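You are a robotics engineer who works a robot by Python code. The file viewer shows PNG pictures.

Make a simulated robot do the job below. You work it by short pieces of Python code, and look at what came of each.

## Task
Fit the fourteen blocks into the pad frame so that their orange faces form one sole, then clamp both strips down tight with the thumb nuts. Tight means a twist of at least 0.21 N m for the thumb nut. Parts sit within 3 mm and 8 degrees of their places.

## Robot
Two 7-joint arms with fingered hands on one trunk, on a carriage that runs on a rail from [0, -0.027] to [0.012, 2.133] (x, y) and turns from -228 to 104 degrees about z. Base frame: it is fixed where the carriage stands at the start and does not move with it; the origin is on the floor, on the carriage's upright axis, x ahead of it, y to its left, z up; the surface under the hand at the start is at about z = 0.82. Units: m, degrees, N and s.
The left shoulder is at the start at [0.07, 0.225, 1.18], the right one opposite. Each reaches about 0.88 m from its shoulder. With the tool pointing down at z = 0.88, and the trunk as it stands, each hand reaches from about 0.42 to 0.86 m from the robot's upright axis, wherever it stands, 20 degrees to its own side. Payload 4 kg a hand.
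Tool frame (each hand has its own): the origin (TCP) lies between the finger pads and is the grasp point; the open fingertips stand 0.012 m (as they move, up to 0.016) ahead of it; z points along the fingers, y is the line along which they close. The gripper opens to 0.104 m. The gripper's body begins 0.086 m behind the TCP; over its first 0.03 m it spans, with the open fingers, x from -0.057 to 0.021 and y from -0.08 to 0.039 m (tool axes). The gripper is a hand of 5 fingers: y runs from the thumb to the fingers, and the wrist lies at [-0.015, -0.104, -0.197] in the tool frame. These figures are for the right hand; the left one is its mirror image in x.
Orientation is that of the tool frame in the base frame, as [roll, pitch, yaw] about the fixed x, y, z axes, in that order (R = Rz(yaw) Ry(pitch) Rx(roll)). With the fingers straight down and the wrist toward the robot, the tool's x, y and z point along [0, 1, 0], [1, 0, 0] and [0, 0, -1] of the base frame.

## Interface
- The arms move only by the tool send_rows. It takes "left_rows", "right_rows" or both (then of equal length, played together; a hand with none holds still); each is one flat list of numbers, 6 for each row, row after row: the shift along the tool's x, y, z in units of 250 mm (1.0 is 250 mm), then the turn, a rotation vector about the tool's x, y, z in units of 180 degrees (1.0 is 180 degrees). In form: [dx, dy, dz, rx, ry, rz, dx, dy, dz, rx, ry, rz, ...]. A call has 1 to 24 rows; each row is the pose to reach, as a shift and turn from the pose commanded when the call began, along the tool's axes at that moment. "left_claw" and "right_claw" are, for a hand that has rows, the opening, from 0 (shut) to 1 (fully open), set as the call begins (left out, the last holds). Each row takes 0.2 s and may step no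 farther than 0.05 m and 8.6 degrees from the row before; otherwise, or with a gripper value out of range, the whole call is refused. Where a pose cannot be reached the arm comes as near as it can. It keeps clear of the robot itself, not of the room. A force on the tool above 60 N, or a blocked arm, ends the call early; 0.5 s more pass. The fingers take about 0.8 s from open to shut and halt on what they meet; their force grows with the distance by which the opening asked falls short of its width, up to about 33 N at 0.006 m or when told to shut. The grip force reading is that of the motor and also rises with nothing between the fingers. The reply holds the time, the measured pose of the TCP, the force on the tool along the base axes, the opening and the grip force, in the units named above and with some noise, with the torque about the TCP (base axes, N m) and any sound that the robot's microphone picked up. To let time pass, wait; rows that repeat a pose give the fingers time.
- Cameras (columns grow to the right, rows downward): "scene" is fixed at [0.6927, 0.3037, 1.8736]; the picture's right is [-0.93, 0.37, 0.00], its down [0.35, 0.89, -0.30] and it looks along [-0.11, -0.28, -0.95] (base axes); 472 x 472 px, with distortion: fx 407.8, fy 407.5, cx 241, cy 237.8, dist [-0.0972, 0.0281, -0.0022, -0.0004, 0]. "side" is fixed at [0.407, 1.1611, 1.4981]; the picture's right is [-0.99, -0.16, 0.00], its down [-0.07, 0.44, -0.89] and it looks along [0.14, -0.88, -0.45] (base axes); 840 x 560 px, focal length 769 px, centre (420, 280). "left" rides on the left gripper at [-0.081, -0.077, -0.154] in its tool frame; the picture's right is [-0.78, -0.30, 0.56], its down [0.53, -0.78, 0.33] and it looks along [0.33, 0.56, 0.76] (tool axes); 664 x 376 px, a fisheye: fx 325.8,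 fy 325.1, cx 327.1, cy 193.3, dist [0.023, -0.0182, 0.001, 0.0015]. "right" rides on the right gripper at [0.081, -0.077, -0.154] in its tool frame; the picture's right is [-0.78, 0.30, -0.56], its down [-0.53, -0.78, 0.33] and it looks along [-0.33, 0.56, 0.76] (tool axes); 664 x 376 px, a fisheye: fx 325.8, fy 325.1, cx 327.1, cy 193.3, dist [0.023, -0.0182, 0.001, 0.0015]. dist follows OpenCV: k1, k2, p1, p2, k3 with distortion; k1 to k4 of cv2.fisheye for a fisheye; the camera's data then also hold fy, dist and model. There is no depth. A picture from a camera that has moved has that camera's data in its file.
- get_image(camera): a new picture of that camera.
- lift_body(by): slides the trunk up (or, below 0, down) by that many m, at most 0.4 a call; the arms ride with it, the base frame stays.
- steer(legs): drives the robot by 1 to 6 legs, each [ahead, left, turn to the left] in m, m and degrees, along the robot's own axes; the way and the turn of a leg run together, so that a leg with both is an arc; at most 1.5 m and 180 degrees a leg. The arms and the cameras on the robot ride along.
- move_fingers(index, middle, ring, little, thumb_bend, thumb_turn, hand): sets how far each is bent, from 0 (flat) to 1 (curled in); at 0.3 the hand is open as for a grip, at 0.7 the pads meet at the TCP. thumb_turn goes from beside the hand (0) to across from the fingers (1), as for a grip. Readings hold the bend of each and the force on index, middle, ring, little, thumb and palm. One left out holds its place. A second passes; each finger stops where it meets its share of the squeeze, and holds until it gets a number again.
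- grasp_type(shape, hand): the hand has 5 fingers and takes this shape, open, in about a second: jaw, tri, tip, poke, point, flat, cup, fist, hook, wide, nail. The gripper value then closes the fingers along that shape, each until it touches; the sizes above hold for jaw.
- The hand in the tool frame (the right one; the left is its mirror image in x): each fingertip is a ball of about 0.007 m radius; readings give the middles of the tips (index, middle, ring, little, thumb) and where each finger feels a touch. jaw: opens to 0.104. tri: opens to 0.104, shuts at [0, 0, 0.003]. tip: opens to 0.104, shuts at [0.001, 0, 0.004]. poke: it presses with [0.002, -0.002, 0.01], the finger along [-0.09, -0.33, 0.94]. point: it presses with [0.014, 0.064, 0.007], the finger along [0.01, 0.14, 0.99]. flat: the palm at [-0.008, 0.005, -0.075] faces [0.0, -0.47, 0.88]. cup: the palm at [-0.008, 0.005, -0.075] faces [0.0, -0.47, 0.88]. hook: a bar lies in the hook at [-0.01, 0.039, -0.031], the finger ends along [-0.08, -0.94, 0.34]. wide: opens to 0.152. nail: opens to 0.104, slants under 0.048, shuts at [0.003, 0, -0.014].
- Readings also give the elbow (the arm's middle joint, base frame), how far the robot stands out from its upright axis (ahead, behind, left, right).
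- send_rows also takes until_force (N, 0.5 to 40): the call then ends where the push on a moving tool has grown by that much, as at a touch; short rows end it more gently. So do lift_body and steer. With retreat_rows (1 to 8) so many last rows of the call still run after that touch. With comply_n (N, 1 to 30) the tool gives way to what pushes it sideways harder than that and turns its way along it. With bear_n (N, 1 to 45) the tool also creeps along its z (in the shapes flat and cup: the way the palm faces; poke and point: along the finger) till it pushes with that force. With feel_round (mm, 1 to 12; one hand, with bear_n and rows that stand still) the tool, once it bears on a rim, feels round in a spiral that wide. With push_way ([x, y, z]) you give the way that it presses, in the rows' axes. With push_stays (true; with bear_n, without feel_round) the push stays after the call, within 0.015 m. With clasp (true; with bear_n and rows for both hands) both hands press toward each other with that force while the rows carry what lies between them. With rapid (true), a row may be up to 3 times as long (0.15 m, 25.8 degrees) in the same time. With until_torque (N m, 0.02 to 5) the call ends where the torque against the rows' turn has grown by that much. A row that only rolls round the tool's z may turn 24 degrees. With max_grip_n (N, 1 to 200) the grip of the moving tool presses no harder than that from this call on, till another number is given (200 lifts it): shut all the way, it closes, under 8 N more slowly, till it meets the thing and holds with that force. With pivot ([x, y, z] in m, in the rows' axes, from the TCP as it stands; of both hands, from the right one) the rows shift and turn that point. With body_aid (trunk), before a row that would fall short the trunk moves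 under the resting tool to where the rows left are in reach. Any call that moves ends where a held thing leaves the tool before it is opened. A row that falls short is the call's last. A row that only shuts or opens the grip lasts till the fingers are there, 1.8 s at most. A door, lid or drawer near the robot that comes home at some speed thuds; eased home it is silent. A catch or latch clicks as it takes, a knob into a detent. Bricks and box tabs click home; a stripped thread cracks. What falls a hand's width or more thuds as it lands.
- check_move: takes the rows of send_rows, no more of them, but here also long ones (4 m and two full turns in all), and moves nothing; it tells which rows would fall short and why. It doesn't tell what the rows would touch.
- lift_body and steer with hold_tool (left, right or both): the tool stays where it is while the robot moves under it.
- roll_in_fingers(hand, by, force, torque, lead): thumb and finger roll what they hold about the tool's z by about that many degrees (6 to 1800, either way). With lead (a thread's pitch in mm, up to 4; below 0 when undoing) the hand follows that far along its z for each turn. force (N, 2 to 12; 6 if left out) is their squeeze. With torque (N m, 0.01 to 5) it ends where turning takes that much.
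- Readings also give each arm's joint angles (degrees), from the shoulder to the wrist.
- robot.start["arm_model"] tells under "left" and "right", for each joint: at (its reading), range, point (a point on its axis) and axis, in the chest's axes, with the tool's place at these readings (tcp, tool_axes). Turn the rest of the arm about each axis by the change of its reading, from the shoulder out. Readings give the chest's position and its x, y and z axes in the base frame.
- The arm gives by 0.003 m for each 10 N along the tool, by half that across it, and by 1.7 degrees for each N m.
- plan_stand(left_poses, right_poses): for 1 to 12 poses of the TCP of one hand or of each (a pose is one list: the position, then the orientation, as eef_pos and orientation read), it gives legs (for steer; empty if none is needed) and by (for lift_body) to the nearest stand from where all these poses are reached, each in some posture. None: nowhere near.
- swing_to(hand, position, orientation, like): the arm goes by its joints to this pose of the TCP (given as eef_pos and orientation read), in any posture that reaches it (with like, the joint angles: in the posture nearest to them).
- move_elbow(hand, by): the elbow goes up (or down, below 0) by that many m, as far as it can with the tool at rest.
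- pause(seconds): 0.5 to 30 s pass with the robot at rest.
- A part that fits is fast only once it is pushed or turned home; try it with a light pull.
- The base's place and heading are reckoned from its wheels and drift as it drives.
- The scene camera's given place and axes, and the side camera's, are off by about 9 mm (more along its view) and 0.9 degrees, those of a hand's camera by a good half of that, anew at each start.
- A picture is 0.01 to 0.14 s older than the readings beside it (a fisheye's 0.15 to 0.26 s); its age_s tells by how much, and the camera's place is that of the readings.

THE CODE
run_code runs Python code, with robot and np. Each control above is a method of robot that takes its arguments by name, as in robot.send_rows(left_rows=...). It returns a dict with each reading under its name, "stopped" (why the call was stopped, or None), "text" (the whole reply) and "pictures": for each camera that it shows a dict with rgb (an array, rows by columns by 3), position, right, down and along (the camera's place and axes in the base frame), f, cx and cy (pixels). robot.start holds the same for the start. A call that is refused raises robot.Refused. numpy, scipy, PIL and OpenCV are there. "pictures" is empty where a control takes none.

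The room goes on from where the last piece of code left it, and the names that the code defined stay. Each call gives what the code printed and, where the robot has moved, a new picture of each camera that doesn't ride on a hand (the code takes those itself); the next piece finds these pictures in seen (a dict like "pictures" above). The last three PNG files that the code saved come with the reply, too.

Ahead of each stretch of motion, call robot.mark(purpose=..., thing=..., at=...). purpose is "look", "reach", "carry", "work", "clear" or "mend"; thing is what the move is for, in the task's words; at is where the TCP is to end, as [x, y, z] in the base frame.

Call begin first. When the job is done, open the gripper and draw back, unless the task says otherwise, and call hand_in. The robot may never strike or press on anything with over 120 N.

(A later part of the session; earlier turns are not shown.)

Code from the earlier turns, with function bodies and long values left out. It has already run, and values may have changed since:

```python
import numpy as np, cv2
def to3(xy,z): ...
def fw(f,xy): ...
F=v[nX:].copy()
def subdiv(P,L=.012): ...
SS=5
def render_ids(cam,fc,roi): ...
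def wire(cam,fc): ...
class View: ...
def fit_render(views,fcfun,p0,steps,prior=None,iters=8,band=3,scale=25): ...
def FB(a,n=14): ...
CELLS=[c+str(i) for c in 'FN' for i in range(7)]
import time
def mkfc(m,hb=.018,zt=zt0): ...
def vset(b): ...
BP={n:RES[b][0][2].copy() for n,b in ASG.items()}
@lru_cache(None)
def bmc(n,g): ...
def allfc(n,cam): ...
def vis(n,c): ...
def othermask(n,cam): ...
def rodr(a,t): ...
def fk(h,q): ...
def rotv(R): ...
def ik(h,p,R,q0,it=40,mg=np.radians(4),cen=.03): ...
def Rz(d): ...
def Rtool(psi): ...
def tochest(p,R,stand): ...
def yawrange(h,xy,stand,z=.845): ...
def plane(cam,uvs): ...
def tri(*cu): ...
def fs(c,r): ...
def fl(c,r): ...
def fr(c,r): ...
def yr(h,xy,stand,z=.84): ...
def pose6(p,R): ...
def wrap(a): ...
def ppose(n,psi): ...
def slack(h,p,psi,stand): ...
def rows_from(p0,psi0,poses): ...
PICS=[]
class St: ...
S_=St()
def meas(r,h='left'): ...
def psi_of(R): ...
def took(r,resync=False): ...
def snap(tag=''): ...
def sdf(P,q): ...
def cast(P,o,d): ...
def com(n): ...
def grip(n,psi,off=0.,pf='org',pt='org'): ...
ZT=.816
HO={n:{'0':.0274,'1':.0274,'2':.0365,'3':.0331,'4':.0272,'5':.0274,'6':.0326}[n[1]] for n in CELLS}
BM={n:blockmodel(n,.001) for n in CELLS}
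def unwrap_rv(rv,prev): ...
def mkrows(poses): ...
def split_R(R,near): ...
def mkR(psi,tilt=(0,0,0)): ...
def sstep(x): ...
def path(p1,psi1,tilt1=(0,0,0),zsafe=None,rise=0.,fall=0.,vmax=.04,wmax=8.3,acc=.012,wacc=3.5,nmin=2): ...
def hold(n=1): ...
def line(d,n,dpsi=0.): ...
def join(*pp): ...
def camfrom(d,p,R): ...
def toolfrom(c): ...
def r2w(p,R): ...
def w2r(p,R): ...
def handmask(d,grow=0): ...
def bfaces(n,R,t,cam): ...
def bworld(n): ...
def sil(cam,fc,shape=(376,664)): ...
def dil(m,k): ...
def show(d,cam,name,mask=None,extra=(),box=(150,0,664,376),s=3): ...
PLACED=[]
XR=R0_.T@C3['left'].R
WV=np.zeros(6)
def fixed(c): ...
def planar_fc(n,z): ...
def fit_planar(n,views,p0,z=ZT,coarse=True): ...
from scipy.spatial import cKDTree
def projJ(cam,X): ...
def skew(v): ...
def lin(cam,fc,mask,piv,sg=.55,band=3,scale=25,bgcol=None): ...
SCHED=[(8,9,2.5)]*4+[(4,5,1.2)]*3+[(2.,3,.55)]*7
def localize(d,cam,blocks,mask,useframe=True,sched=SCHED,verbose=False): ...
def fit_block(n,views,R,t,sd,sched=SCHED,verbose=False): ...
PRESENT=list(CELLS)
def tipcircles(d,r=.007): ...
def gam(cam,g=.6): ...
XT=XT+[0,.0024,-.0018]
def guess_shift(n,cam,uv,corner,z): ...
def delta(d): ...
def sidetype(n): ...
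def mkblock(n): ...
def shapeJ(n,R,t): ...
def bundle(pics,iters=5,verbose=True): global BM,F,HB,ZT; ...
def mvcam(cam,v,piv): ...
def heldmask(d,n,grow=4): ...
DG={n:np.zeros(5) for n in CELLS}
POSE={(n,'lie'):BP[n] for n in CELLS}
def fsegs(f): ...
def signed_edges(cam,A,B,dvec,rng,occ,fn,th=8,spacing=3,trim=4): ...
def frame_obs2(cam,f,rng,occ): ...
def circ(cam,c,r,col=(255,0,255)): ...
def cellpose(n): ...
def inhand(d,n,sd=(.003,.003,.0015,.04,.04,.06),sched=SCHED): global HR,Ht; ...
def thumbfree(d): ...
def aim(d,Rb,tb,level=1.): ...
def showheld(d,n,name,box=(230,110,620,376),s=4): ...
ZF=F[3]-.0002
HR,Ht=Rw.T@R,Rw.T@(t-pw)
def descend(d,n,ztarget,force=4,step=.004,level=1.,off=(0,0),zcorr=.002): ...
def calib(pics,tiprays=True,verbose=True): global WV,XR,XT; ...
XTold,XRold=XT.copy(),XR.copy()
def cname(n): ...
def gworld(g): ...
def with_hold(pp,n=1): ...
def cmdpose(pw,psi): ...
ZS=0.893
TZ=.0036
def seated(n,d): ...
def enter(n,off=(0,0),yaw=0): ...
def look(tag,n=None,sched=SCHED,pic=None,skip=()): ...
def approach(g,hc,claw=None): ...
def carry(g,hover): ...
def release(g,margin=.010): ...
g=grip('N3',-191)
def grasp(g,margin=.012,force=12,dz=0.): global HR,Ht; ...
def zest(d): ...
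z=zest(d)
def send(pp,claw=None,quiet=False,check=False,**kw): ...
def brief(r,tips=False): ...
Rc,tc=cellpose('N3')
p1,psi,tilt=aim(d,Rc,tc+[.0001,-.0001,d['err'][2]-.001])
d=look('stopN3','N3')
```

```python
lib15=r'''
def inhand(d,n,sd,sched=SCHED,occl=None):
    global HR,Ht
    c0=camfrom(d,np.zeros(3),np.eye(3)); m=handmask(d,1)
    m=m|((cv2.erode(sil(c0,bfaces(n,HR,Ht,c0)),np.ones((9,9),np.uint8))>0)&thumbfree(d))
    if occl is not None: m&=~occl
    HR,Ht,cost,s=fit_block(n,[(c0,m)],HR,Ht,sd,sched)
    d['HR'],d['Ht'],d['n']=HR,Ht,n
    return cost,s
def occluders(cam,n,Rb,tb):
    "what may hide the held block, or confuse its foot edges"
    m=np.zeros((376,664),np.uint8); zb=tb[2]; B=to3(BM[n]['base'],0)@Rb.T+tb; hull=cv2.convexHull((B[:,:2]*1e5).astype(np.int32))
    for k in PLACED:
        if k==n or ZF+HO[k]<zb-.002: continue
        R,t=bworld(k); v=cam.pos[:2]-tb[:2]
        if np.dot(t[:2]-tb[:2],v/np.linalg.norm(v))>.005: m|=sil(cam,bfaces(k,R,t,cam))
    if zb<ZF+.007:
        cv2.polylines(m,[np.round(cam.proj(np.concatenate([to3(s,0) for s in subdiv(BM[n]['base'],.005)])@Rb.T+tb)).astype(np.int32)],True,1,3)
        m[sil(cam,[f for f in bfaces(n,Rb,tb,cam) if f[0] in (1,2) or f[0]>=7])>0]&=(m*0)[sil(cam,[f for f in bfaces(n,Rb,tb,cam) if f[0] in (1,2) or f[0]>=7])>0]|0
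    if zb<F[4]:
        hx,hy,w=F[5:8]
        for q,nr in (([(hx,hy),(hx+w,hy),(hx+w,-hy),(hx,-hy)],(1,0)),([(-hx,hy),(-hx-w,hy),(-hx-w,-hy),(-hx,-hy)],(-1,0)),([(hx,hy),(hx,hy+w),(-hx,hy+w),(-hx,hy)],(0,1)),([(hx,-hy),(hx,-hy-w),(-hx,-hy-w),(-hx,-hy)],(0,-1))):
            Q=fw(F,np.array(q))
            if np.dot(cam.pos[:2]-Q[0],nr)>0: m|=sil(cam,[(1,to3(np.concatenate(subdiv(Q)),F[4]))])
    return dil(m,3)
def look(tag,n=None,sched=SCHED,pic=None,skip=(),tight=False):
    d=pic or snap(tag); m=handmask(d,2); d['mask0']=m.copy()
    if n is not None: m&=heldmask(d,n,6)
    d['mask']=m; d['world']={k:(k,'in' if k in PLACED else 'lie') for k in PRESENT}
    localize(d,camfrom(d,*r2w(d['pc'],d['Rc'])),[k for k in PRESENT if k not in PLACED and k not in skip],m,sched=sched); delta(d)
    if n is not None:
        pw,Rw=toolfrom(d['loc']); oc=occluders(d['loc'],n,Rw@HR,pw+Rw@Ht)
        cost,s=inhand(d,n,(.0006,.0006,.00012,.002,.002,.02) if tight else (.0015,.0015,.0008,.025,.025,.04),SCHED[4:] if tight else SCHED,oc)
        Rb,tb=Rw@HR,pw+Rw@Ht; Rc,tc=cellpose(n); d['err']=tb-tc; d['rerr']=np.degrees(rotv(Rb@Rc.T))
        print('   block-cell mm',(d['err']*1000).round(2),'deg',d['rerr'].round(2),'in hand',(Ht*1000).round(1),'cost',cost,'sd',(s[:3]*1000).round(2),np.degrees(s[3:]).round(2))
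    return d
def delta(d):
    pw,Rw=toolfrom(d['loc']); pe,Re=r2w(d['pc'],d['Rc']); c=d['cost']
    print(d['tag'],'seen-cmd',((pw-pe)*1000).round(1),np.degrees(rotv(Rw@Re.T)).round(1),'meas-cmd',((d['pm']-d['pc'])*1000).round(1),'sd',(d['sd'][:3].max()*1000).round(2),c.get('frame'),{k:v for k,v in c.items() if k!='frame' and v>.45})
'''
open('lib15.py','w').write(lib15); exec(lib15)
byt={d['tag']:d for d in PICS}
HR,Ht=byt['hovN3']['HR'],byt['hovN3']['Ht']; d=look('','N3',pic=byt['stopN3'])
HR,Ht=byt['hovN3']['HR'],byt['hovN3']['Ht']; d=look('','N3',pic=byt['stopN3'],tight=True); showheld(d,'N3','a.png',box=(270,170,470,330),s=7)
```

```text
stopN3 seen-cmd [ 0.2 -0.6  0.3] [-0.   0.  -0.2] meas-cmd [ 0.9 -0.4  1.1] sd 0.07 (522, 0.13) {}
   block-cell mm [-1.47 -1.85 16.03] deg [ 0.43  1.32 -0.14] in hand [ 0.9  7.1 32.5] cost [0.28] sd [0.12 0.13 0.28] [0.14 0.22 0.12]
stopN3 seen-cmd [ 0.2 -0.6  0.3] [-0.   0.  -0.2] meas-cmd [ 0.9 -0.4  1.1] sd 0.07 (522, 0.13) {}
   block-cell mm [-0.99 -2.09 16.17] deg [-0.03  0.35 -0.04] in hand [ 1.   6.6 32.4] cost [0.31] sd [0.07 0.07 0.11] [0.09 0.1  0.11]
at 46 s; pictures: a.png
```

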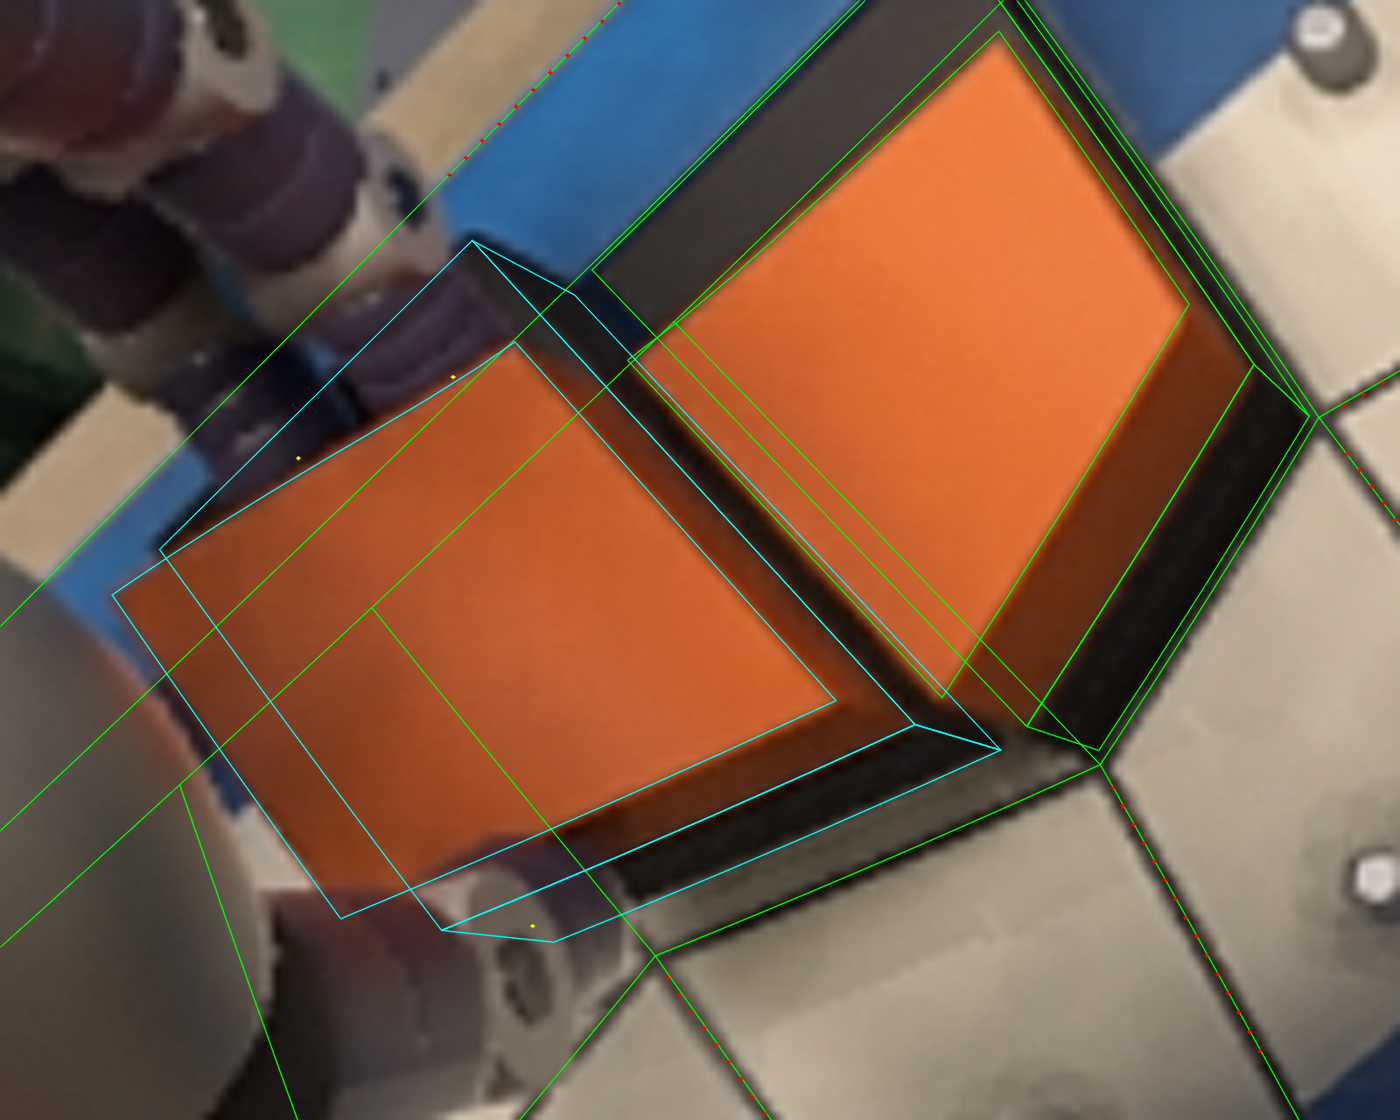

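```python
lib16=r'''
def lin(cam,fc,mask,piv,sg=.55,band=3,scale=25,extra=None):
    uv=cam.proj(np.concatenate([X for _,X in fc])); H,W=cam.img.shape[:2]
    x0,y0=np.maximum(np.floor(uv.min(0)).astype(int)-band-5,0); x1,y1=np.minimum(np.ceil(uv.max(0)).astype(int)+band+6,[W,H])
    if x1-x0<12 or y1-y0<12: return None
    roi=(x0,y0,x1,y1); ids=render_ids(cam,fc,roi); I=cam.img[y0:y1,x0:x1].astype(np.float32); fine=sg<.7
    if not fine: I=cv2.GaussianBlur(I,(0,0),np.sqrt(sg*sg-.3))
    small=ids[SS//2::SS,SS//2::SS]; k=cv2.getStructuringElement(cv2.MORPH_ELLIPSE,(2*band+1,2*band+1))
    sel=cv2.dilate(small,k)!=cv2.erode(small,k); sel[[0,-1]]=False; sel[:,[0,-1]]=False
    mk=mask[y0:y1,x0:x1] if mask is not None else np.ones_like(sel); sel&=mk
    if sel.sum()<60: return None
    us=np.unique(small)
    Bs=np.stack([cv2.GaussianBlur(cv2.resize((ids==u).astype(np.uint8)*250,(x1-x0,y1-y0),interpolation=cv2.INTER_AREA).astype(np.float32)/250,(0,0),sg) for u in us],-1); Bs/=Bs.sum(-1,keepdims=True)+1e-6
    A=Bs[sel]; Y=I[sel]; w=np.ones(len(A))
    pri=np.array([[150,135,110] if u==0 else [62,57,57] if u==1 else [235,115,55] if u==2 else [30,27,27] if u<7 else [165,70,25] for u in us],float)
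    for it in range(4):
        col=np.linalg.solve((A*w[:,None]).T@A+.5*np.eye(len(us)),(A*w[:,None]).T@Y+.5*pri); e=np.linalg.norm(A@col-Y,axis=1); w=1/(1+(e/25)**2)
    gx=(np.roll(Bs,-1,1)-np.roll(Bs,1,1))[sel]/2; gy=(np.roll(Bs,-1,0)-np.roll(Bs,1,0))[sel]/2
    Cf=np.zeros((len(A),len(us),3)); er=1 if fine else 2 if sg<2 else 4; ke=np.ones((2*er+1,2*er+1),np.uint8)
    for i,u in enumerate(us):
        pure=((cv2.erode((small==u).astype(np.uint8),ke)>0)&mk).astype(np.float32)
        if u==0 and not fine: pure*=~dil(small>0,band-2)
        s_=(1.3 if u==0 else 2.2) if fine else 2*sg
        if pure.sum()<5: Cf[:,i]=col[i]; continue
        D=(I-col[i].astype(np.float32))*pure[...,None]
        big=cv2.GaussianBlur(D,(0,0),3*s_)/(cv2.GaussianBlur(pure,(0,0),3*s_)+.01)[...,None]
        Cf[:,i]=col[i]+((cv2.GaussianBlur(D,(0,0),s_)+.003*big)/(cv2.GaussianBlur(pure,(0,0),s_)+.003)[...,None])[sel]
    r=np.einsum('nu,nuc->nc',A,Cf)-Y; Gx=np.einsum('nu,nuc->nc',gx,Cf); Gy=np.einsum('nu,nuc->nc',gy,Cf)
    e=np.linalg.norm(r,axis=1); w=1/(1+(e/scale)**2)
    E=np.concatenate([(X[:,None]+(np.roll(X,-1,0)-X)[:,None]*np.linspace(0,1,8,endpoint=False)[None,:,None]).reshape(-1,3) for _,X in fc])
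    u,Ju=projJ(cam,E); q=np.round(((u-[x0,y0])+.5)*SS-.5).astype(int); ok=(q[:,0]>2)&(q[:,1]>2)&(q[:,0]<ids.shape[1]-3)&(q[:,1]<ids.shape[0]-3); q[~ok]=3
    ok&=(ids[q[:,1]-2,q[:,0]]!=ids[q[:,1]+2,q[:,0]])|(ids[q[:,1],q[:,0]-2]!=ids[q[:,1],q[:,0]+2])
    if ok.sum()<5: return None
    E,u,Ju=E[ok],u[ok],Ju[ok]; yy,xx=np.nonzero(sel); j=cKDTree(u).query(np.c_[xx+x0,yy+y0])[1]
    Jp=np.concatenate([Ju,-Ju@skew(E-piv)]+([Ju@extra(E)] if extra is not None else []),-1)[j]
    J=-(Gx[:,:,None]*Jp[:,None,0]+Gy[:,:,None]*Jp[:,None,1])
    gm=np.linalg.norm(Gx,axis=1)**2+np.linalg.norm(Gy,axis=1)**2; w=w/(1+gm/35**2)
    Jw=J*w[:,None,None]
    return np.einsum('nck,ncl->kl',Jw,J)/400,np.einsum('nck,nc->k',Jw,r)/400,float(np.log1p((e/25)**2).mean()),int(sel.sum())
'''
open('lib16.py','w').write(lib16); exec(lib16)
POSE['N3','lie']=BP['N3']
byt={d['tag']:d for d in PICS}
BAP=[byt[t] for t in ('start','preN2b','preN2d','atN2','gripN2','hovN2','lowN2','preN3','hovN3','stopN3')]
t0=time.time(); bundle(BAP,7); print(time.time()-t0)
print({n:round(float(HO[n])*1000,2) for n in CELLS}); print({n:(DG[n]*1000).round(2) for n in CELLS if np.abs(DG[n]).max()>.0001})
ZF=F[3]-.0002
for tag,n in (('grip2N2','N2'),('hovN2','N2'),('lowN2','N2'),('gripN3','N3'),('hovN3','N3')):
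    e=byt[tag]; ref=byt['hov'+n]; HR,Ht=ref['HR'],ref['Ht']
    if tag.endswith('N2'):
        # refer to the present mount
        Rc_=XR@XRold.T; HR,Ht=Rc_@HR,XT+Rc_@(Ht-XTold)
    keep=(ref['HR'],ref['Ht']); cost,s=inhand(e,n,(.003,.003,.003,.05,.05,.05),SCHED+SCHED[-5:])
    print(tag,(Ht*1000).round(2),np.degrees(rotv(Rtool(0)@HR@Rz(-psi_of(Rtool(0)@HR)+90).T*1)).round(2) if 0 else np.degrees(np.arcsin(HR[:2,2])).round(2),cost,'z world',(toolfrom(e['loc'])[0]+toolfrom(e['loc'])[1]@Ht)[2].round(4)); ref['HR'],ref['Ht']=keep if tag!='hovN3' else (HR,Ht)
```

```text
0 cost 0.187 frame 0.100 GG [0.9  0.85 0.7  0.15] HB 18.62 ZT 0.8154 [0.8238 0.8419 0.0638 0.1547 0.0218]
1 cost 0.178 frame 0.089 GG [0.92 0.89 0.77 0.18] HB 18.66 ZT 0.8154 [0.8238 0.8418 0.0638 0.1547 0.0218]
2 cost 0.173 frame 0.089 GG [0.92 0.92 0.8  0.2 ] HB 18.68 ZT 0.8153 [0.8238 0.8418 0.0638 0.1547 0.0217]
3 cost 0.174 frame 0.089 GG [0.92 0.94 0.81 0.21] HB 18.69 ZT 0.8153 [0.8238 0.8418 0.0638 0.1547 0.0217]
4 cost 0.171 frame 0.087 GG [0.92 0.94 0.81 0.21] HB 18.69 ZT 0.8153 [0.8238 0.8418 0.0638 0.1547 0.0217]
5 cost 0.171 frame 0.087 GG [0.92 0.94 0.81 0.21] HB 18.69 ZT 0.8153 [0.8238 0.8418 0.0638 0.1547 0.0217]
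6 cost 0.171 frame 0.087 GG [0.92 0.94 0.81 0.21] HB 18.69 ZT 0.8153 [0.8238 0.8418 0.0638 0.1547 0.0217]
12.75943636894226
{'F0': 28.39, 'F1': 28.21, 'F2': 36.96, 'F3': 34.18, 'F4': 27.07, 'F5': 28.45, 'F6': 32.94, 'N0': 28.05, 'N1': 28.09, 'N2': 37.33, 'N3': 33.39, 'N4': 27.2, 'N5': 28.42, 'N6': 32.6}
{'F0': array([-0.14,  0.04,  0.12,  0.08, -0.36]), 'F3': array([ 0.1 , -0.11,  0.16, -0.03, -0.12]), 'F5': array([ 0.12,  0.16,  0.3 , -0.18, -0.35]), 'F6': array([ 0.07, -0.17,  0.04, -0.12, -0.07]), 'N1': array([-0.13, -0.13,  0.17, -0.31,  0.46]), 'N2': array([-0.29,  0.02,  0.17, -0.12, -0.06]), 'N3': array([-0.16,  0.02,  0.06, -0.03,  0.17]), 'N5': array([-0.2 , -0.  ,  0.16,  0.08,  0.38])}
grip2N2 [-2.94  7.23 30.6 ] [0.07 0.1 ] [0.1] z world 0.8153
hovN2 [-3.24  7.45 30.6 ] [1.   0.08] [0.14] z world 0.8602
lowN2 [-3.09  7.45 30.49] [0.73 0.24] [0.11] z world 0.8458
gripN3 [ 0.38  6.61 30.35] [0.94 0.46] [0.08] z world 0.8162
hovN3 [ 0.08  6.1  31.09] [1.94 1.08] [0.2] z world 0.8654
at 46 s; pictures: none, as the robot has not moved
```

```python
e=byt['gripN3']; PRESENT.append('N3'); localize(e,e['loc'],[k for k in PRESENT if k not in PLACED and k!='N3'],e['mask'],sched=SCHED[4:]); delta(e)
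R,t,cost,sd=fit_block('N3',[(e['loc'],e['mask'])],*bworld('N3'),[.003,.003,.0001,.015,.015,.08]); PRESENT.remove('N3')
pw,Rw=toolfrom(e['loc']); print('grip',Rw.T@(t-pw),t)
HR,Ht=byt['hovN3']['HR'],byt['hovN3']['Ht']; d=look('','N3',pic=byt['hovN3'],tight=True)
d=look('','N3',pic=byt['stopN3'])
HR,Ht=byt['hovN3']['HR'],byt['hovN3']['Ht']; d=look('','N3',pic=byt['stopN3'],tight=True); showheld(d,'N3','a.png',box=(270,170,470,330),s=7)
for tag in ('hovN3','stopN3'): seated('N2',dict(loc=byt[tag]['loc'],mask=byt[tag]['mask']))
```

```text
gripN3 seen-cmd [ 1.2  1.  -0.3] [-0.2 -0.2 -0.3] meas-cmd [0.9 0.4 1.3] sd 0.06 None {}
grip [0.0006 0.0069 0.031 ] [0.7871 0.1038 0.8154]
hovN3 seen-cmd [1.2 0.9 0.2] [ 0.1 -0.  -0.2] meas-cmd [0.9 1.6 1.1] sd 0.09 (525, 0.08) {}
   block-cell mm [ 2.1   1.46 41.86] deg [ 1.79 -1.53 -0.78] in hand [ 0.1  6.1 31.1] cost [0.2] sd [0.04 0.05 0.1 ] [0.07 0.07 0.06]
stopN3 seen-cmd [ 0.2 -0.6  0.3] [-0.  -0.1 -0.2] meas-cmd [ 0.9 -0.4  1.1] sd 0.07 (524, 0.07) {}
   block-cell mm [-0.98 -1.53 17.25] deg [ 0.16  1.23 -0.31] in hand [ 0.5  6.6 31.3] cost [0.14] sd [0.09 0.1  0.22] [0.11 0.15 0.09]
stopN3 seen-cmd [ 0.2 -0.6  0.3] [-0.  -0.1 -0.2] meas-cmd [ 0.9 -0.4  1.1] sd 0.07 (524, 0.07) {}
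   block-cell mm [-0.58 -1.54 17.35] deg [ 0.03  0.46 -0.27] in hand [ 0.5  6.2 31.1] cost [0.17] sd [0.06 0.06 0.11] [0.08 0.09 0.08]
   seated? N2 [2.1 0.5 4.2] [ 1.7  0.1 -0.6] [0.41]
   seated? N2 [2.1 0.5 3.4] [ 1.3  0.1 -0.8] [0.39]
at 46 s; pictures: a.png
```

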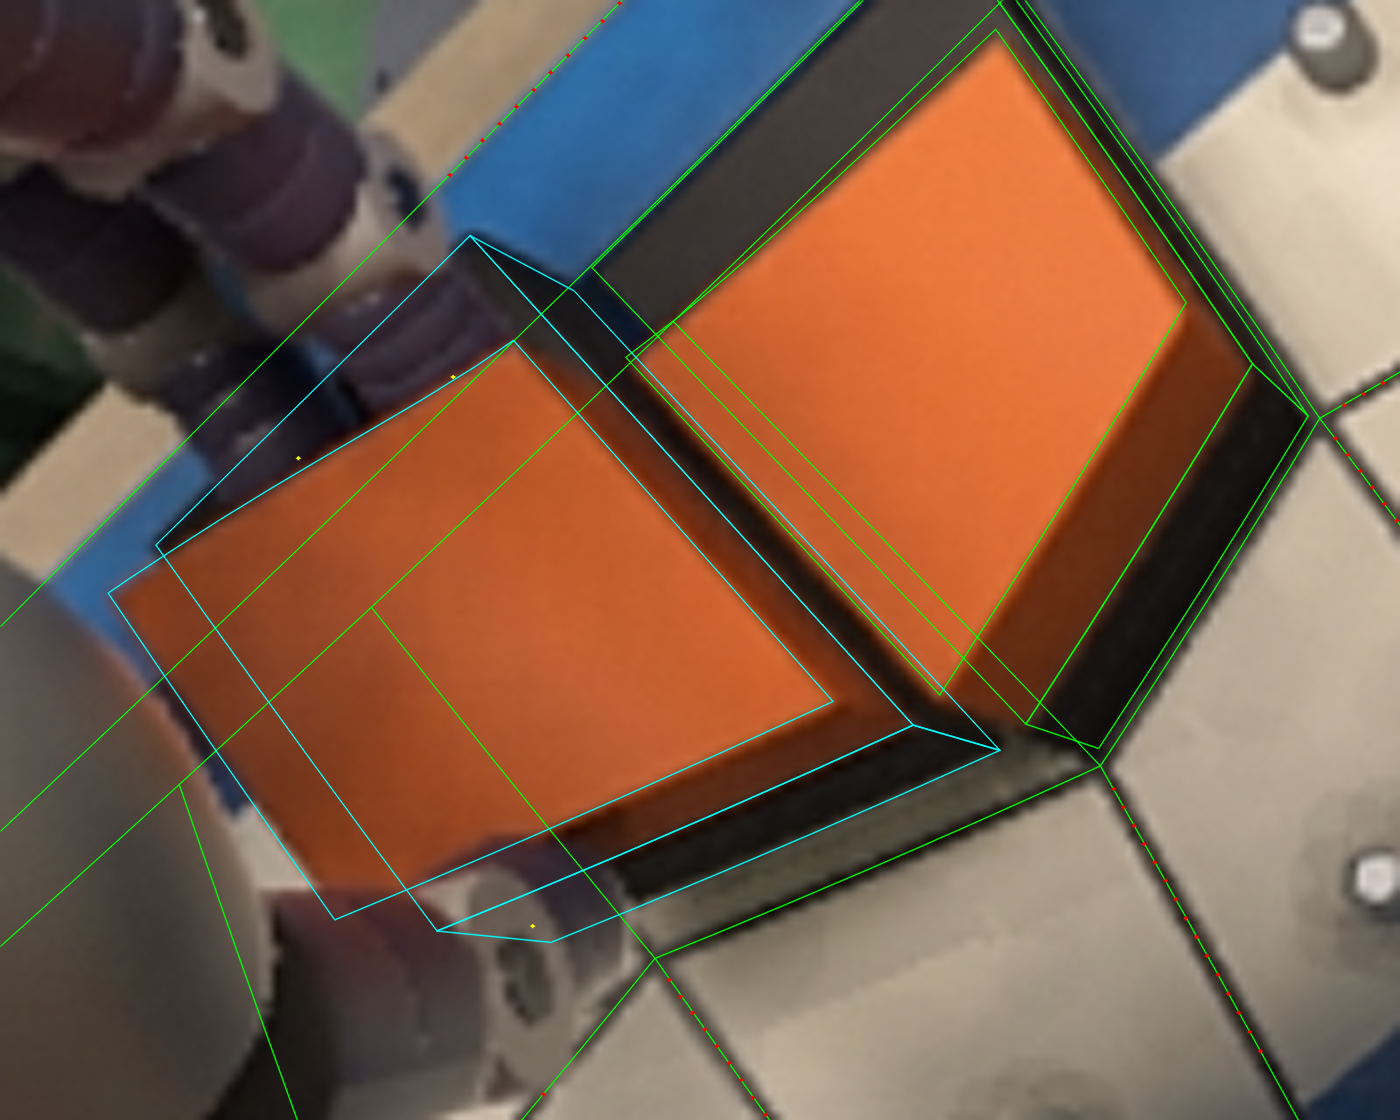

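```python
lib17=r'''
def topmask(cam,n,R,t):
    "only the orange top and the base's ledge"
    return dil(sil(cam,[f for f in bfaces(n,R,t,cam) if f[0] in (1,2)]),4)
def seated(n,d):
    Rc,tc=cellpose(n); out=[]; m=d.get('mask0',d['mask']); cam=d['loc']
    for z in (0,.009):
        mm=m&dil(sil(cam,[f for f in bfaces(n,Rc,tc+[0,0,z],cam) if f[0]==2 or f[0]>=7]),5)
        R,t,cost,sd=fit_block(n,[(cam,mm)],Rc,tc+[0,0,z],[.001,.001,.00003,.0005,.0005,.03],SCHED[2:])
        out.append((cost[0] if cost else 9,R,t))
    c,R,t=out[0]; print('   seated?',n,'flat:',((t-tc)*1000).round(1),np.degrees(rotv(R@Rc.T))[2].round(1),c,' on the pin:',((out[1][2]-tc)*1000).round(1),out[1][0])
    if np.linalg.norm((t-tc)[:2])<.0016: BP[n][:3]=[t[0],t[1],np.arctan2(R[1,0],R[0,0])]
    return t-tc
def descend(d,n,ztarget,force=4,step=.004,level=1.,off=(0,0),zcorr=.001,yaw=0.,wait=1):
    Rc,tc=cellpose(n); z0=d['err'][2]; o=np.r_[off,0]
    p1,psi,tilt=aim(d,Rz(yaw)@Rc,tc+o+[0,0,z0-zcorr],level); R=mkR(psi,tilt)
    k=max(1,int(np.ceil((z0-zcorr-ztarget)/step))); zz=np.r_[np.zeros(wait-1),np.linspace(0,z0-zcorr-ztarget,k+1)]
    poses=[(p1-[0,0,z],R) for z in zz]
    return send((poses,[psi]*len(poses)),until_force=force)
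def zest(d): return d['err'][2]+(np.array(S_.r['left_eef_pos'])[2]-d['pm'][2])
'''
open('lib17.py','w').write(lib17); exec(lib17)
seated('N2',dict(loc=byt['stopN3']['loc'],mask=byt['stopN3']['mask']))
r=descend(d,'N3',-.001,zcorr=-.0015,off=(.0006,0),wait=2); z=zest(d); print('z',z)
if z<.003:
    d2,e=release(g); show(d2,d2['loc'],'a.png',box=(230,110,620,376),s=4)
else:
    d=look('stop2N3','N3',tight=True); showheld(d,'N3','a.png')
```

```text
seated? N2 flat: [ 0.5 -0.1  0. ] -1.1 0.29  on the pin: [4.7 0.1 9. ] 0.48
t 47.6  [0.4806, 0.0004, 0.8588] [179.8, -2.2, -101.8] F [0.2, -1.6, 1.5] gap 0.034 grip 11.6 [4.7, 5.7, 0.1, 0.1, 10.8, 0.0] q [56, 63, -82, 99, 106, -87, -122]
z -0.00045034701358592777
t 49.2  [0.4796, -0.0008, 0.8582] [179.7, -2.2, -101.7] F [0.5, 0.4, 1.0] gap 0.0515 grip 0.1 [0.1, 0.1, 0.0, 0.0, 0.0, 0.1] q [56, 63, -82, 98, 106, -87, -122]
relN3 seen-cmd [0.9 0.3 0.2] [-0.1 -0.2  0. ] meas-cmd [ 1.1 -0.2  1. ] sd 0.06 (492, 0.07) {}
   seated? N3 flat: [ 1.1  1.5 -0. ] -0.1 0.18  on the pin: [-1.4  0.   9. ] 0.22
at 49 s; pictures: scene, side, a.png
```

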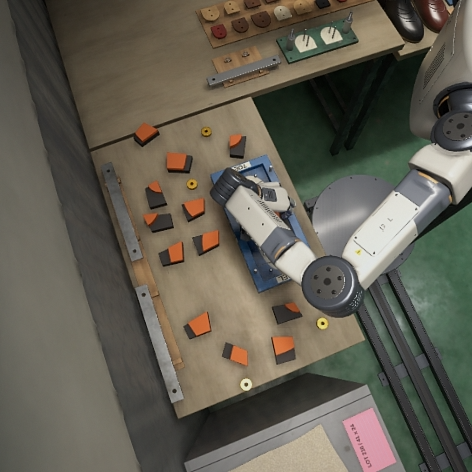

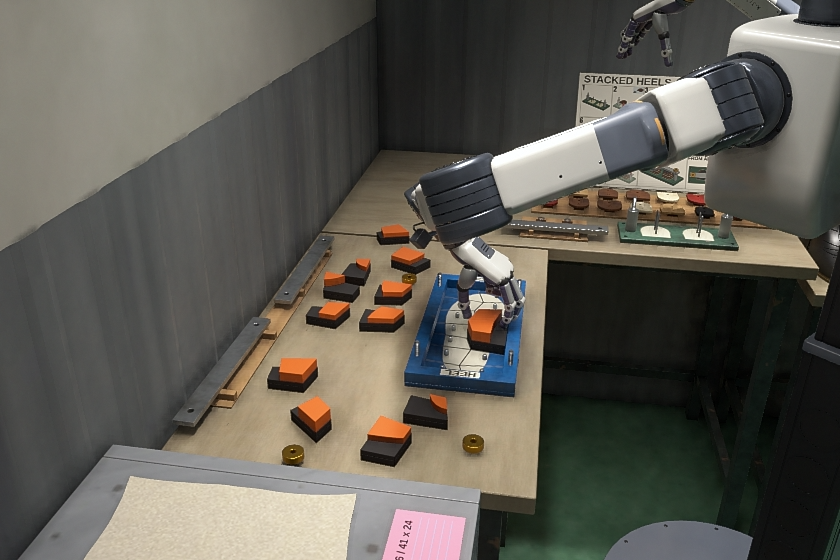

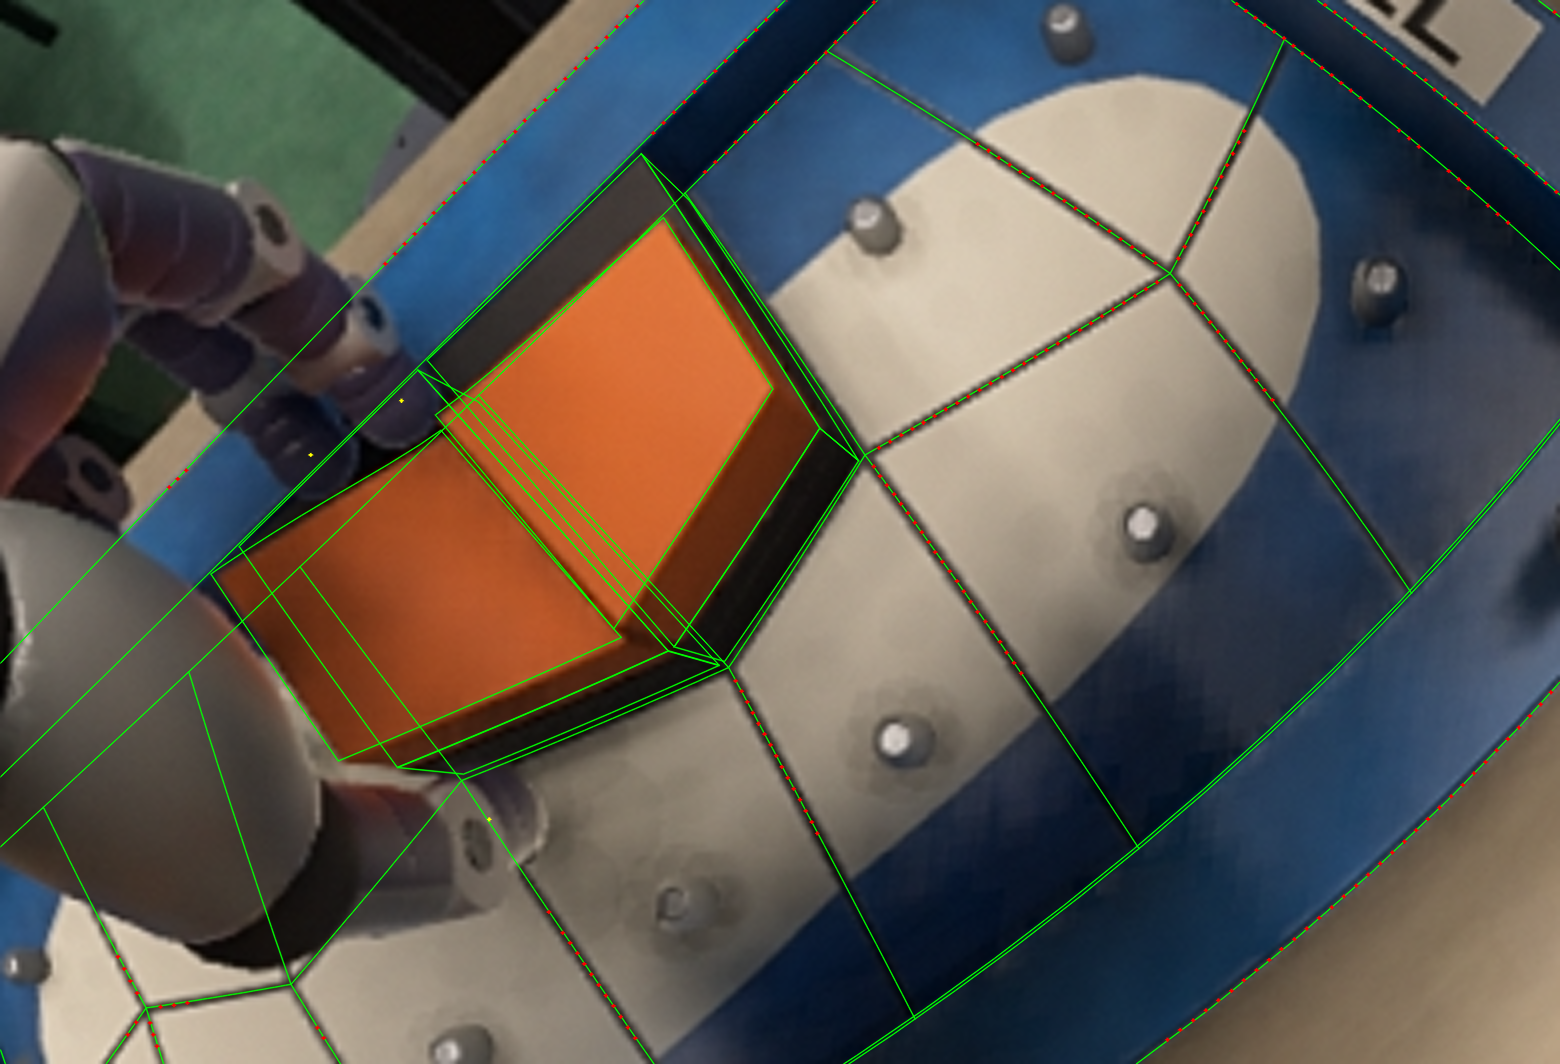

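```python
lib18=r'''
def gtilt(g): return np.radians([g.get('tx',0.),g.get('ty',0.),0])
def approach(g,hc,claw=None,zs=None):
    n=g['n']; xy,a=gworld(g); g['hc']=hc; zg=ZT+hc+TZ
    robot.mark(purpose='reach',thing=cname(n),at=[float(xy[0]),float(xy[1]),float(zg-WV[2])])
    p,psi=cmdpose(np.r_[xy,max(ZT+HO[n]+.0115+.010,zg+.018)],a)
    r=send(path(p,psi,gtilt(g),zsafe=zs or ZS+.008),claw=claw,check=True)
    d=look('pre'+n,skip=[n]); m=d['mask']
    R,t,cost,sd=fit_block(n,[(d['loc'],m)],*bworld(n),[.003,.003,.0002,.001,.001,.05]); yaw=np.arctan2(R[1,0],R[0,0])
    print('   block moved mm',((t[:2]-BP[n][:2])*1000).round(1),'deg %.1f'%wrap(np.degrees(yaw-BP[n][2])),cost)
    ok=bool(cost) and cost[0]<.4 and np.linalg.norm(t[:2]-BP[n][:2])<.003
    if ok: BP[n][:3]=[t[0],t[1],BP[n][2]+np.radians(wrap(np.degrees(yaw-BP[n][2])))]
    else: show(d,d['loc'],'a.png')
    return ok
def grasp(g,margin=.012,force=12,dz=0.,shift=0.):
    global HR,Ht
    n=g['n']; xy,a=gworld(g); d=PICS[-1]; e=toolfrom(d['loc'])[0]-r2w(d['pc'],d['Rc'])[0]
    R=mkR(a,gtilt(g)); pw=np.r_[xy-.7*np.clip(e[:2],-.003,.003),ZT+g['hc']+dz]-R@[0,-shift,TZ]
    p,psi=cmdpose(pw,a)
    r=send(path(p,psi,gtilt(g),fall=.012,vmax=.005,acc=.003),claw=(g['wmax']+margin)/.104,until_force=4)
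    if r['stopped'] and S_.p[2]-p[2]>.003: raise RuntimeError('touched early')
    r=send(hold(1),claw=0,max_grip_n=force)
    if r['left_grasp_force']<.5*force: r=send(hold(1),claw=0,max_grip_n=force)
    d=look('grip'+n,skip=[n])
    R,t,cost,sd=fit_block(n,[(d['loc'],d['mask'])],*bworld(n),[.003,.003,.00015,.015,.015,.08])
    pw,Rw=toolfrom(d['loc']); HR,Ht=Rw.T@R,Rw.T@(t-pw); d['HR'],d['Ht']=HR,Ht
    print('   gripped: shift',((t-bworld(n)[1])*1000).round(1),np.degrees(rotv(R@bworld(n)[0].T)).round(1),cost,'in hand',(Ht*1000).round(1),'w',round(g['w'],4))
    g['hts']=[float((HR.T@(np.array(r['left_fingertips'][k])-Ht))[2]) for k in (0,1,4)]
    print('   ball heights',np.round(np.array(g['hts'])*1000,1),'touch',[None if q is None else (HR.T@(np.array(q)-Ht)*1000).round(1).tolist() for q in r.get('left_touch',[])])
    return r['left_grasp_force']>.5*force and abs(r['left_finger_gap']-g['w'])<.009
def carry(g,hover,off=(0,0),zb=.884):
    n=g['n']; Rc,tc=cellpose(n); Rt=Rc@HR.T; pt=tc+np.r_[off,hover]-Rt@Ht
    p,R=w2r(pt,Rt); psi,tilt=split_R(R,g['psi']); robot.mark(purpose='carry',thing=cname(n),at=[float(x) for x in p-[0,0,hover]])
    PRESENT.remove(n)
    r=send(with_hold(path(p,psi,tilt,zsafe=zb-WV[2]+Ht[2]+.002,acc=.010)),check=True)
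    d=look_h('hov'+n,n); return d
def look_h(tag,n):
    d=snap(tag); m=handmask(d,2); d['mask0']=m.copy(); m&=heldmask(d,n,6); d['mask']=m; d['world']={k:(k,'in' if k in PLACED else 'lie') for k in PRESENT}
    localize(d,camfrom(d,*r2w(d['pc'],d['Rc'])),[k for k in PRESENT if k not in PLACED],m); delta(d)
    pw,Rw=toolfrom(d['loc']); oc=occluders(d['loc'],n,Rw@HR,pw+Rw@Ht)
    cost,s=inhand(d,n,(.0015,.0015,.00015,.02,.02,.04),SCHED,oc)
    Rb,tb=Rw@HR,pw+Rw@Ht; Rc,tc=cellpose(n); d['err']=tb-tc; d['rerr']=np.degrees(rotv(Rb@Rc.T)); d['hcost']=cost[0] if cost else 9
    print('   block-cell mm',(d['err']*1000).round(2),'deg',d['rerr'].round(2),'in hand',(Ht*1000).round(1),'cost',cost,'sd',(s[:3]*1000).round(2),np.degrees(s[3:]).round(2))
    return d
def descend(d,n,ztarget,force=4,step=.004,level=1.,off=(0,0),zcorr=.001,yaw=0.,wait=1,off2=None,z2=.013,settle=0):
    Rc,tc=cellpose(n); z0=d['err'][2]; o=np.r_[off,0]
    p1,psi,tilt=aim(d,Rz(yaw)@Rc,tc+o+[0,0,z0-zcorr],level); R=mkR(psi,tilt)
    k=max(1,int(np.ceil((z0-zcorr-ztarget)/step))); zz=np.r_[np.zeros(wait-1),np.linspace(0,z0-zcorr-ztarget,k+1),np.full(settle,z0-zcorr-ztarget)]
    do=np.zeros(3) if off2 is None else np.r_[off2,0]-o
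    poses=[(p1-[0,0,z]+do*np.clip((z2-(z0-zcorr-z))/.006,0,1),R) for z in zz]
    return send((poses,[psi]*len(poses)),until_force=force)
'''
open('lib18.py','w').write(lib18); exec(lib18)
BP['N3'][:2]=cellpose('N3')[1][:2]+[.0007,.0007]
g=grip('N1',-187); g['tx']=-3.5; print(g)
if approach(g,.0247):
    ok=grasp(g); print(ok)
    d=PICS[-1]; show(d,d['loc'],'a.png',None,tipcircles(d),box=(230,130,450,340),s=6)
```

```text
{'n': 'N1', 'psi': -187, 'c': array([ 0.0131, -0.0003]), 'w': np.float64(0.03444999999999709), 'wmax': np.float64(0.034749999999997096), 'balls': array([[-0.0101,  0.0111],
       [-0.0118, -0.0058],
       [ 0.0371, -0.0032]]), 'ang': [-1, 4, -8], 'tx': -3.5}
t 55.5  [0.7532, 0.0013, 0.8699] [176.5, 0.2, 81.0] F [0.6, -0.1, -1.0] gap 0.0515 grip 0.0 [0.0, 0.0, 0.0, 0.1, 0.0, 0.1] q [53, 69, -77, 90, 34, -51, 76]
preN1 seen-cmd [1.7 0.3 2.7] [-0.1 -0.1 -0.3] meas-cmd [1.1 0.9 1.1] sd 0.04 None {}
   block moved mm [-0. -0.] deg -0.2 [0.11]
t 57.1  [0.7514, 0.0011, 0.8501] [176.5, 0.2, 80.9] F [-0.2, -0.5, 1.1] gap 0.0468 grip 0.1 [0.0, 0.1, 0.0, 0.1, 0.0, 0.0] q [51, 67, -77, 88, 32, -49, 78]
t 58.6  [0.7514, 0.0011, 0.8499] [176.4, 0.2, 80.8] F [0.1, 0.2, -0.1] gap 0.0295 grip 11.9 [5.8, 5.4, 0.1, 0.0, 10.9, 0.0] q [51, 67, -77, 88, 32, -49, 78]
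gripN1 seen-cmd [1.6 1.5 0.8] [-0.1 -0.1 -0.2] meas-cmd [0.8 0.8 2.4] sd 0.06 None {}
   gripped: shift [-0.4  0.   0.1] [-0.3  0.9  0.3] [0.07] in hand [ 0.1 10.8 29.7] w 0.0344
   ball heights [26.4 27.6 24.5] touch [[-2.7, 10.2, 25.7], [-5.4, -7.4, 27.2], None, None, [30.6, -2.3, 25.3]]
True
at 59 s; pictures: scene, side, a.png
```

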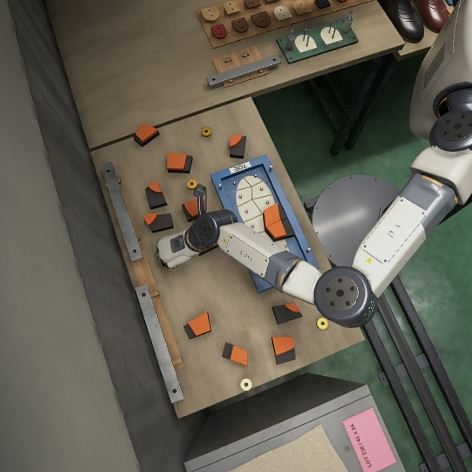

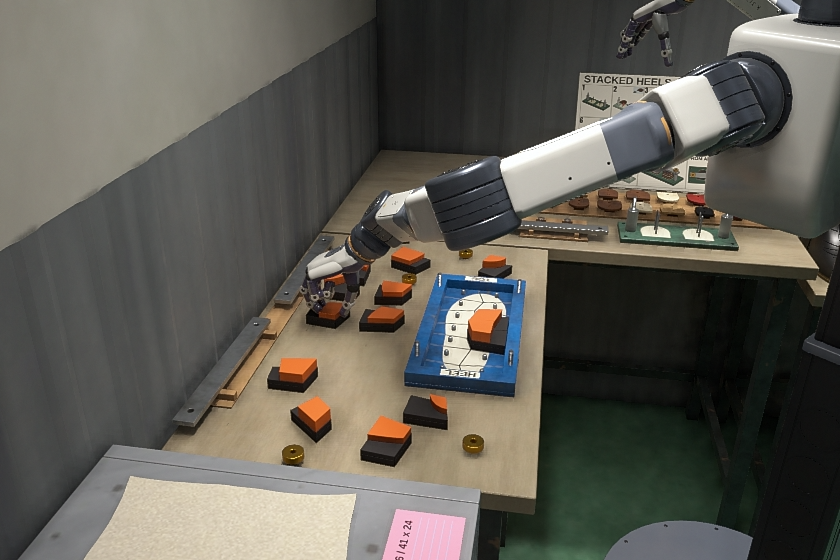

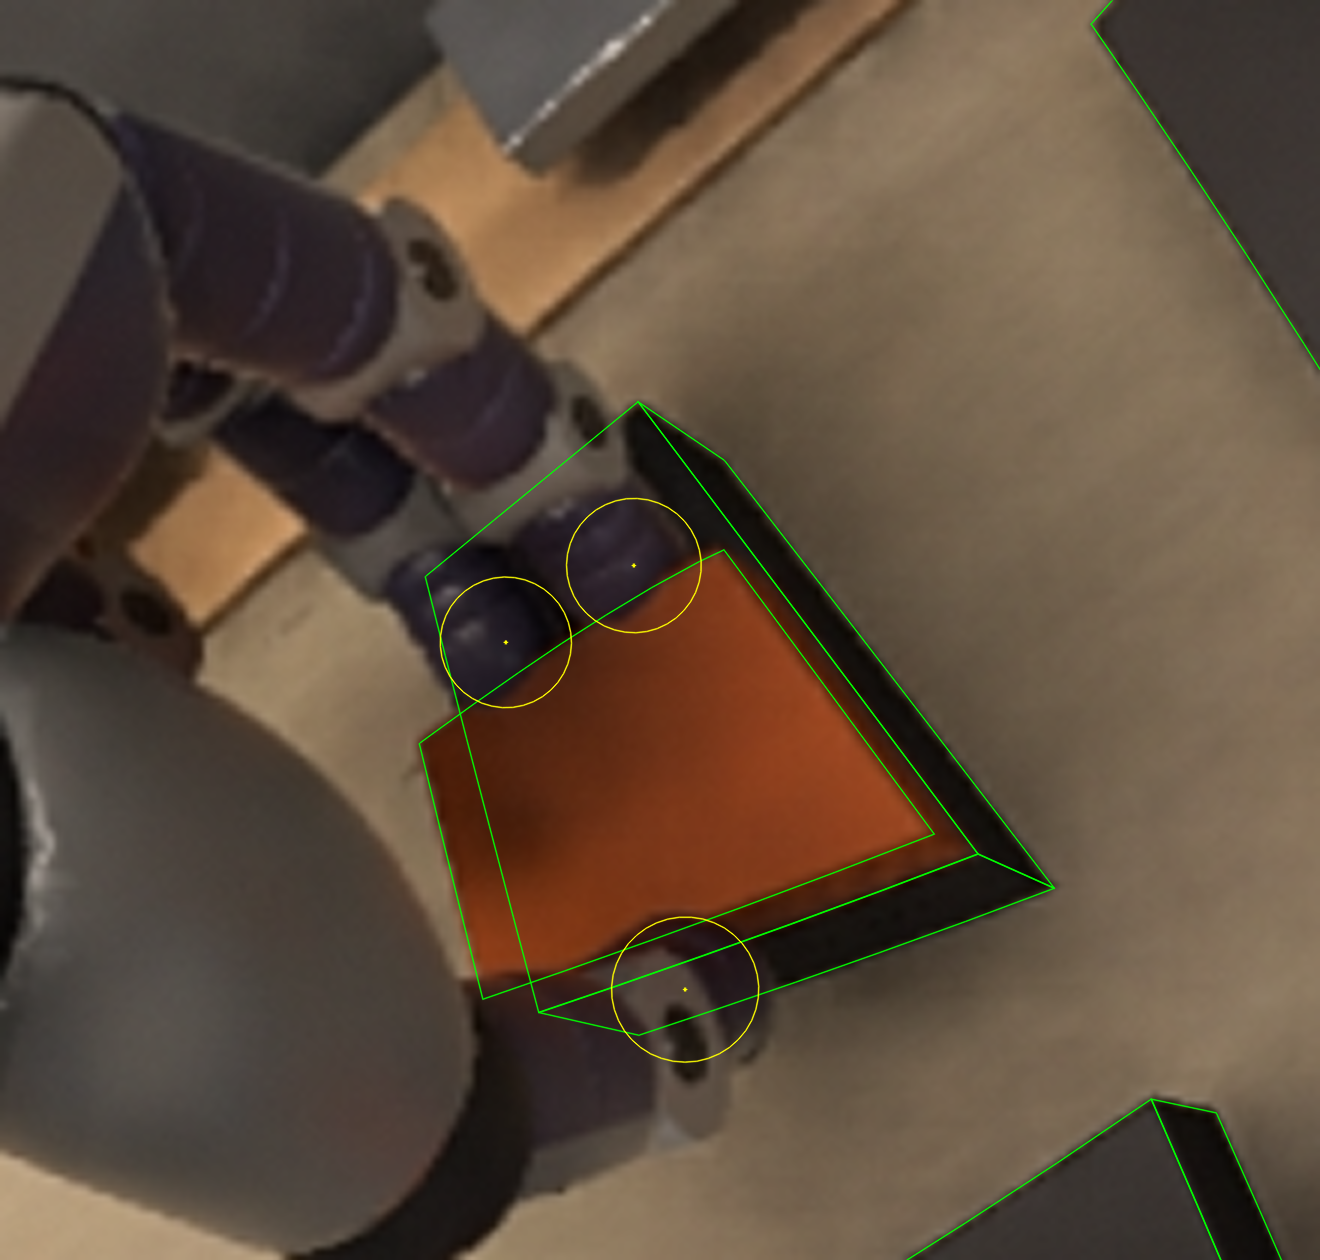

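```python
robot.mark(purpose='carry',thing=cname('N1'),at=[0.485,0.088,0.857])
r=send(line([0,0,.016],2)); e=snap('liftN1'); H0=Ht.copy(); cost,s=inhand(e,'N1',(.002,.002,.002,.04,.04,.05)); print(((Ht-H0)*1000).round(2),cost)
if abs(Ht[2]-H0[2])<.0012 and r['left_grasp_force']>9:
    d=carry(g,.041); showheld(d,'N1','a.png')
```

```text
t 59.5  [0.7516, 0.0012, 0.8644] [176.4, 0.2, 80.8] F [0.2, 0.1, 0.1] gap 0.0294 grip 11.8 [5.8, 5.0, 0.0, 0.1, 11.0, 0.1] q [52, 69, -76, 90, 33, -50, 76]
[ 0.14 -0.19  0.45] [0.09]
t 66.0  [0.4869, 0.0875, 0.899] [175.4, -0.8, -98.0] F [-0.3, 0.3, -0.9] gap 0.029 grip 12.5 [5.6, 5.0, 0.0, 0.1, 10.4, 0.1] q [54, 77, -79, 102, 112, -92, -127]
hovN1 seen-cmd [-1.1  0.7  0.2] [ 0.1 -0.1 -0.3] meas-cmd [1.2 0.9 1.3] sd 0.11 (248, 0.09) {}
   block-cell mm [-0.95  0.89 41.11] deg [-0.   -0.23 -0.06] in hand [ 0.1 10.4 30.2] cost [0.19] sd [0.05 0.06 0.12] [0.12 0.1  0.07]
at 66 s; pictures: scene, side, a.png
```

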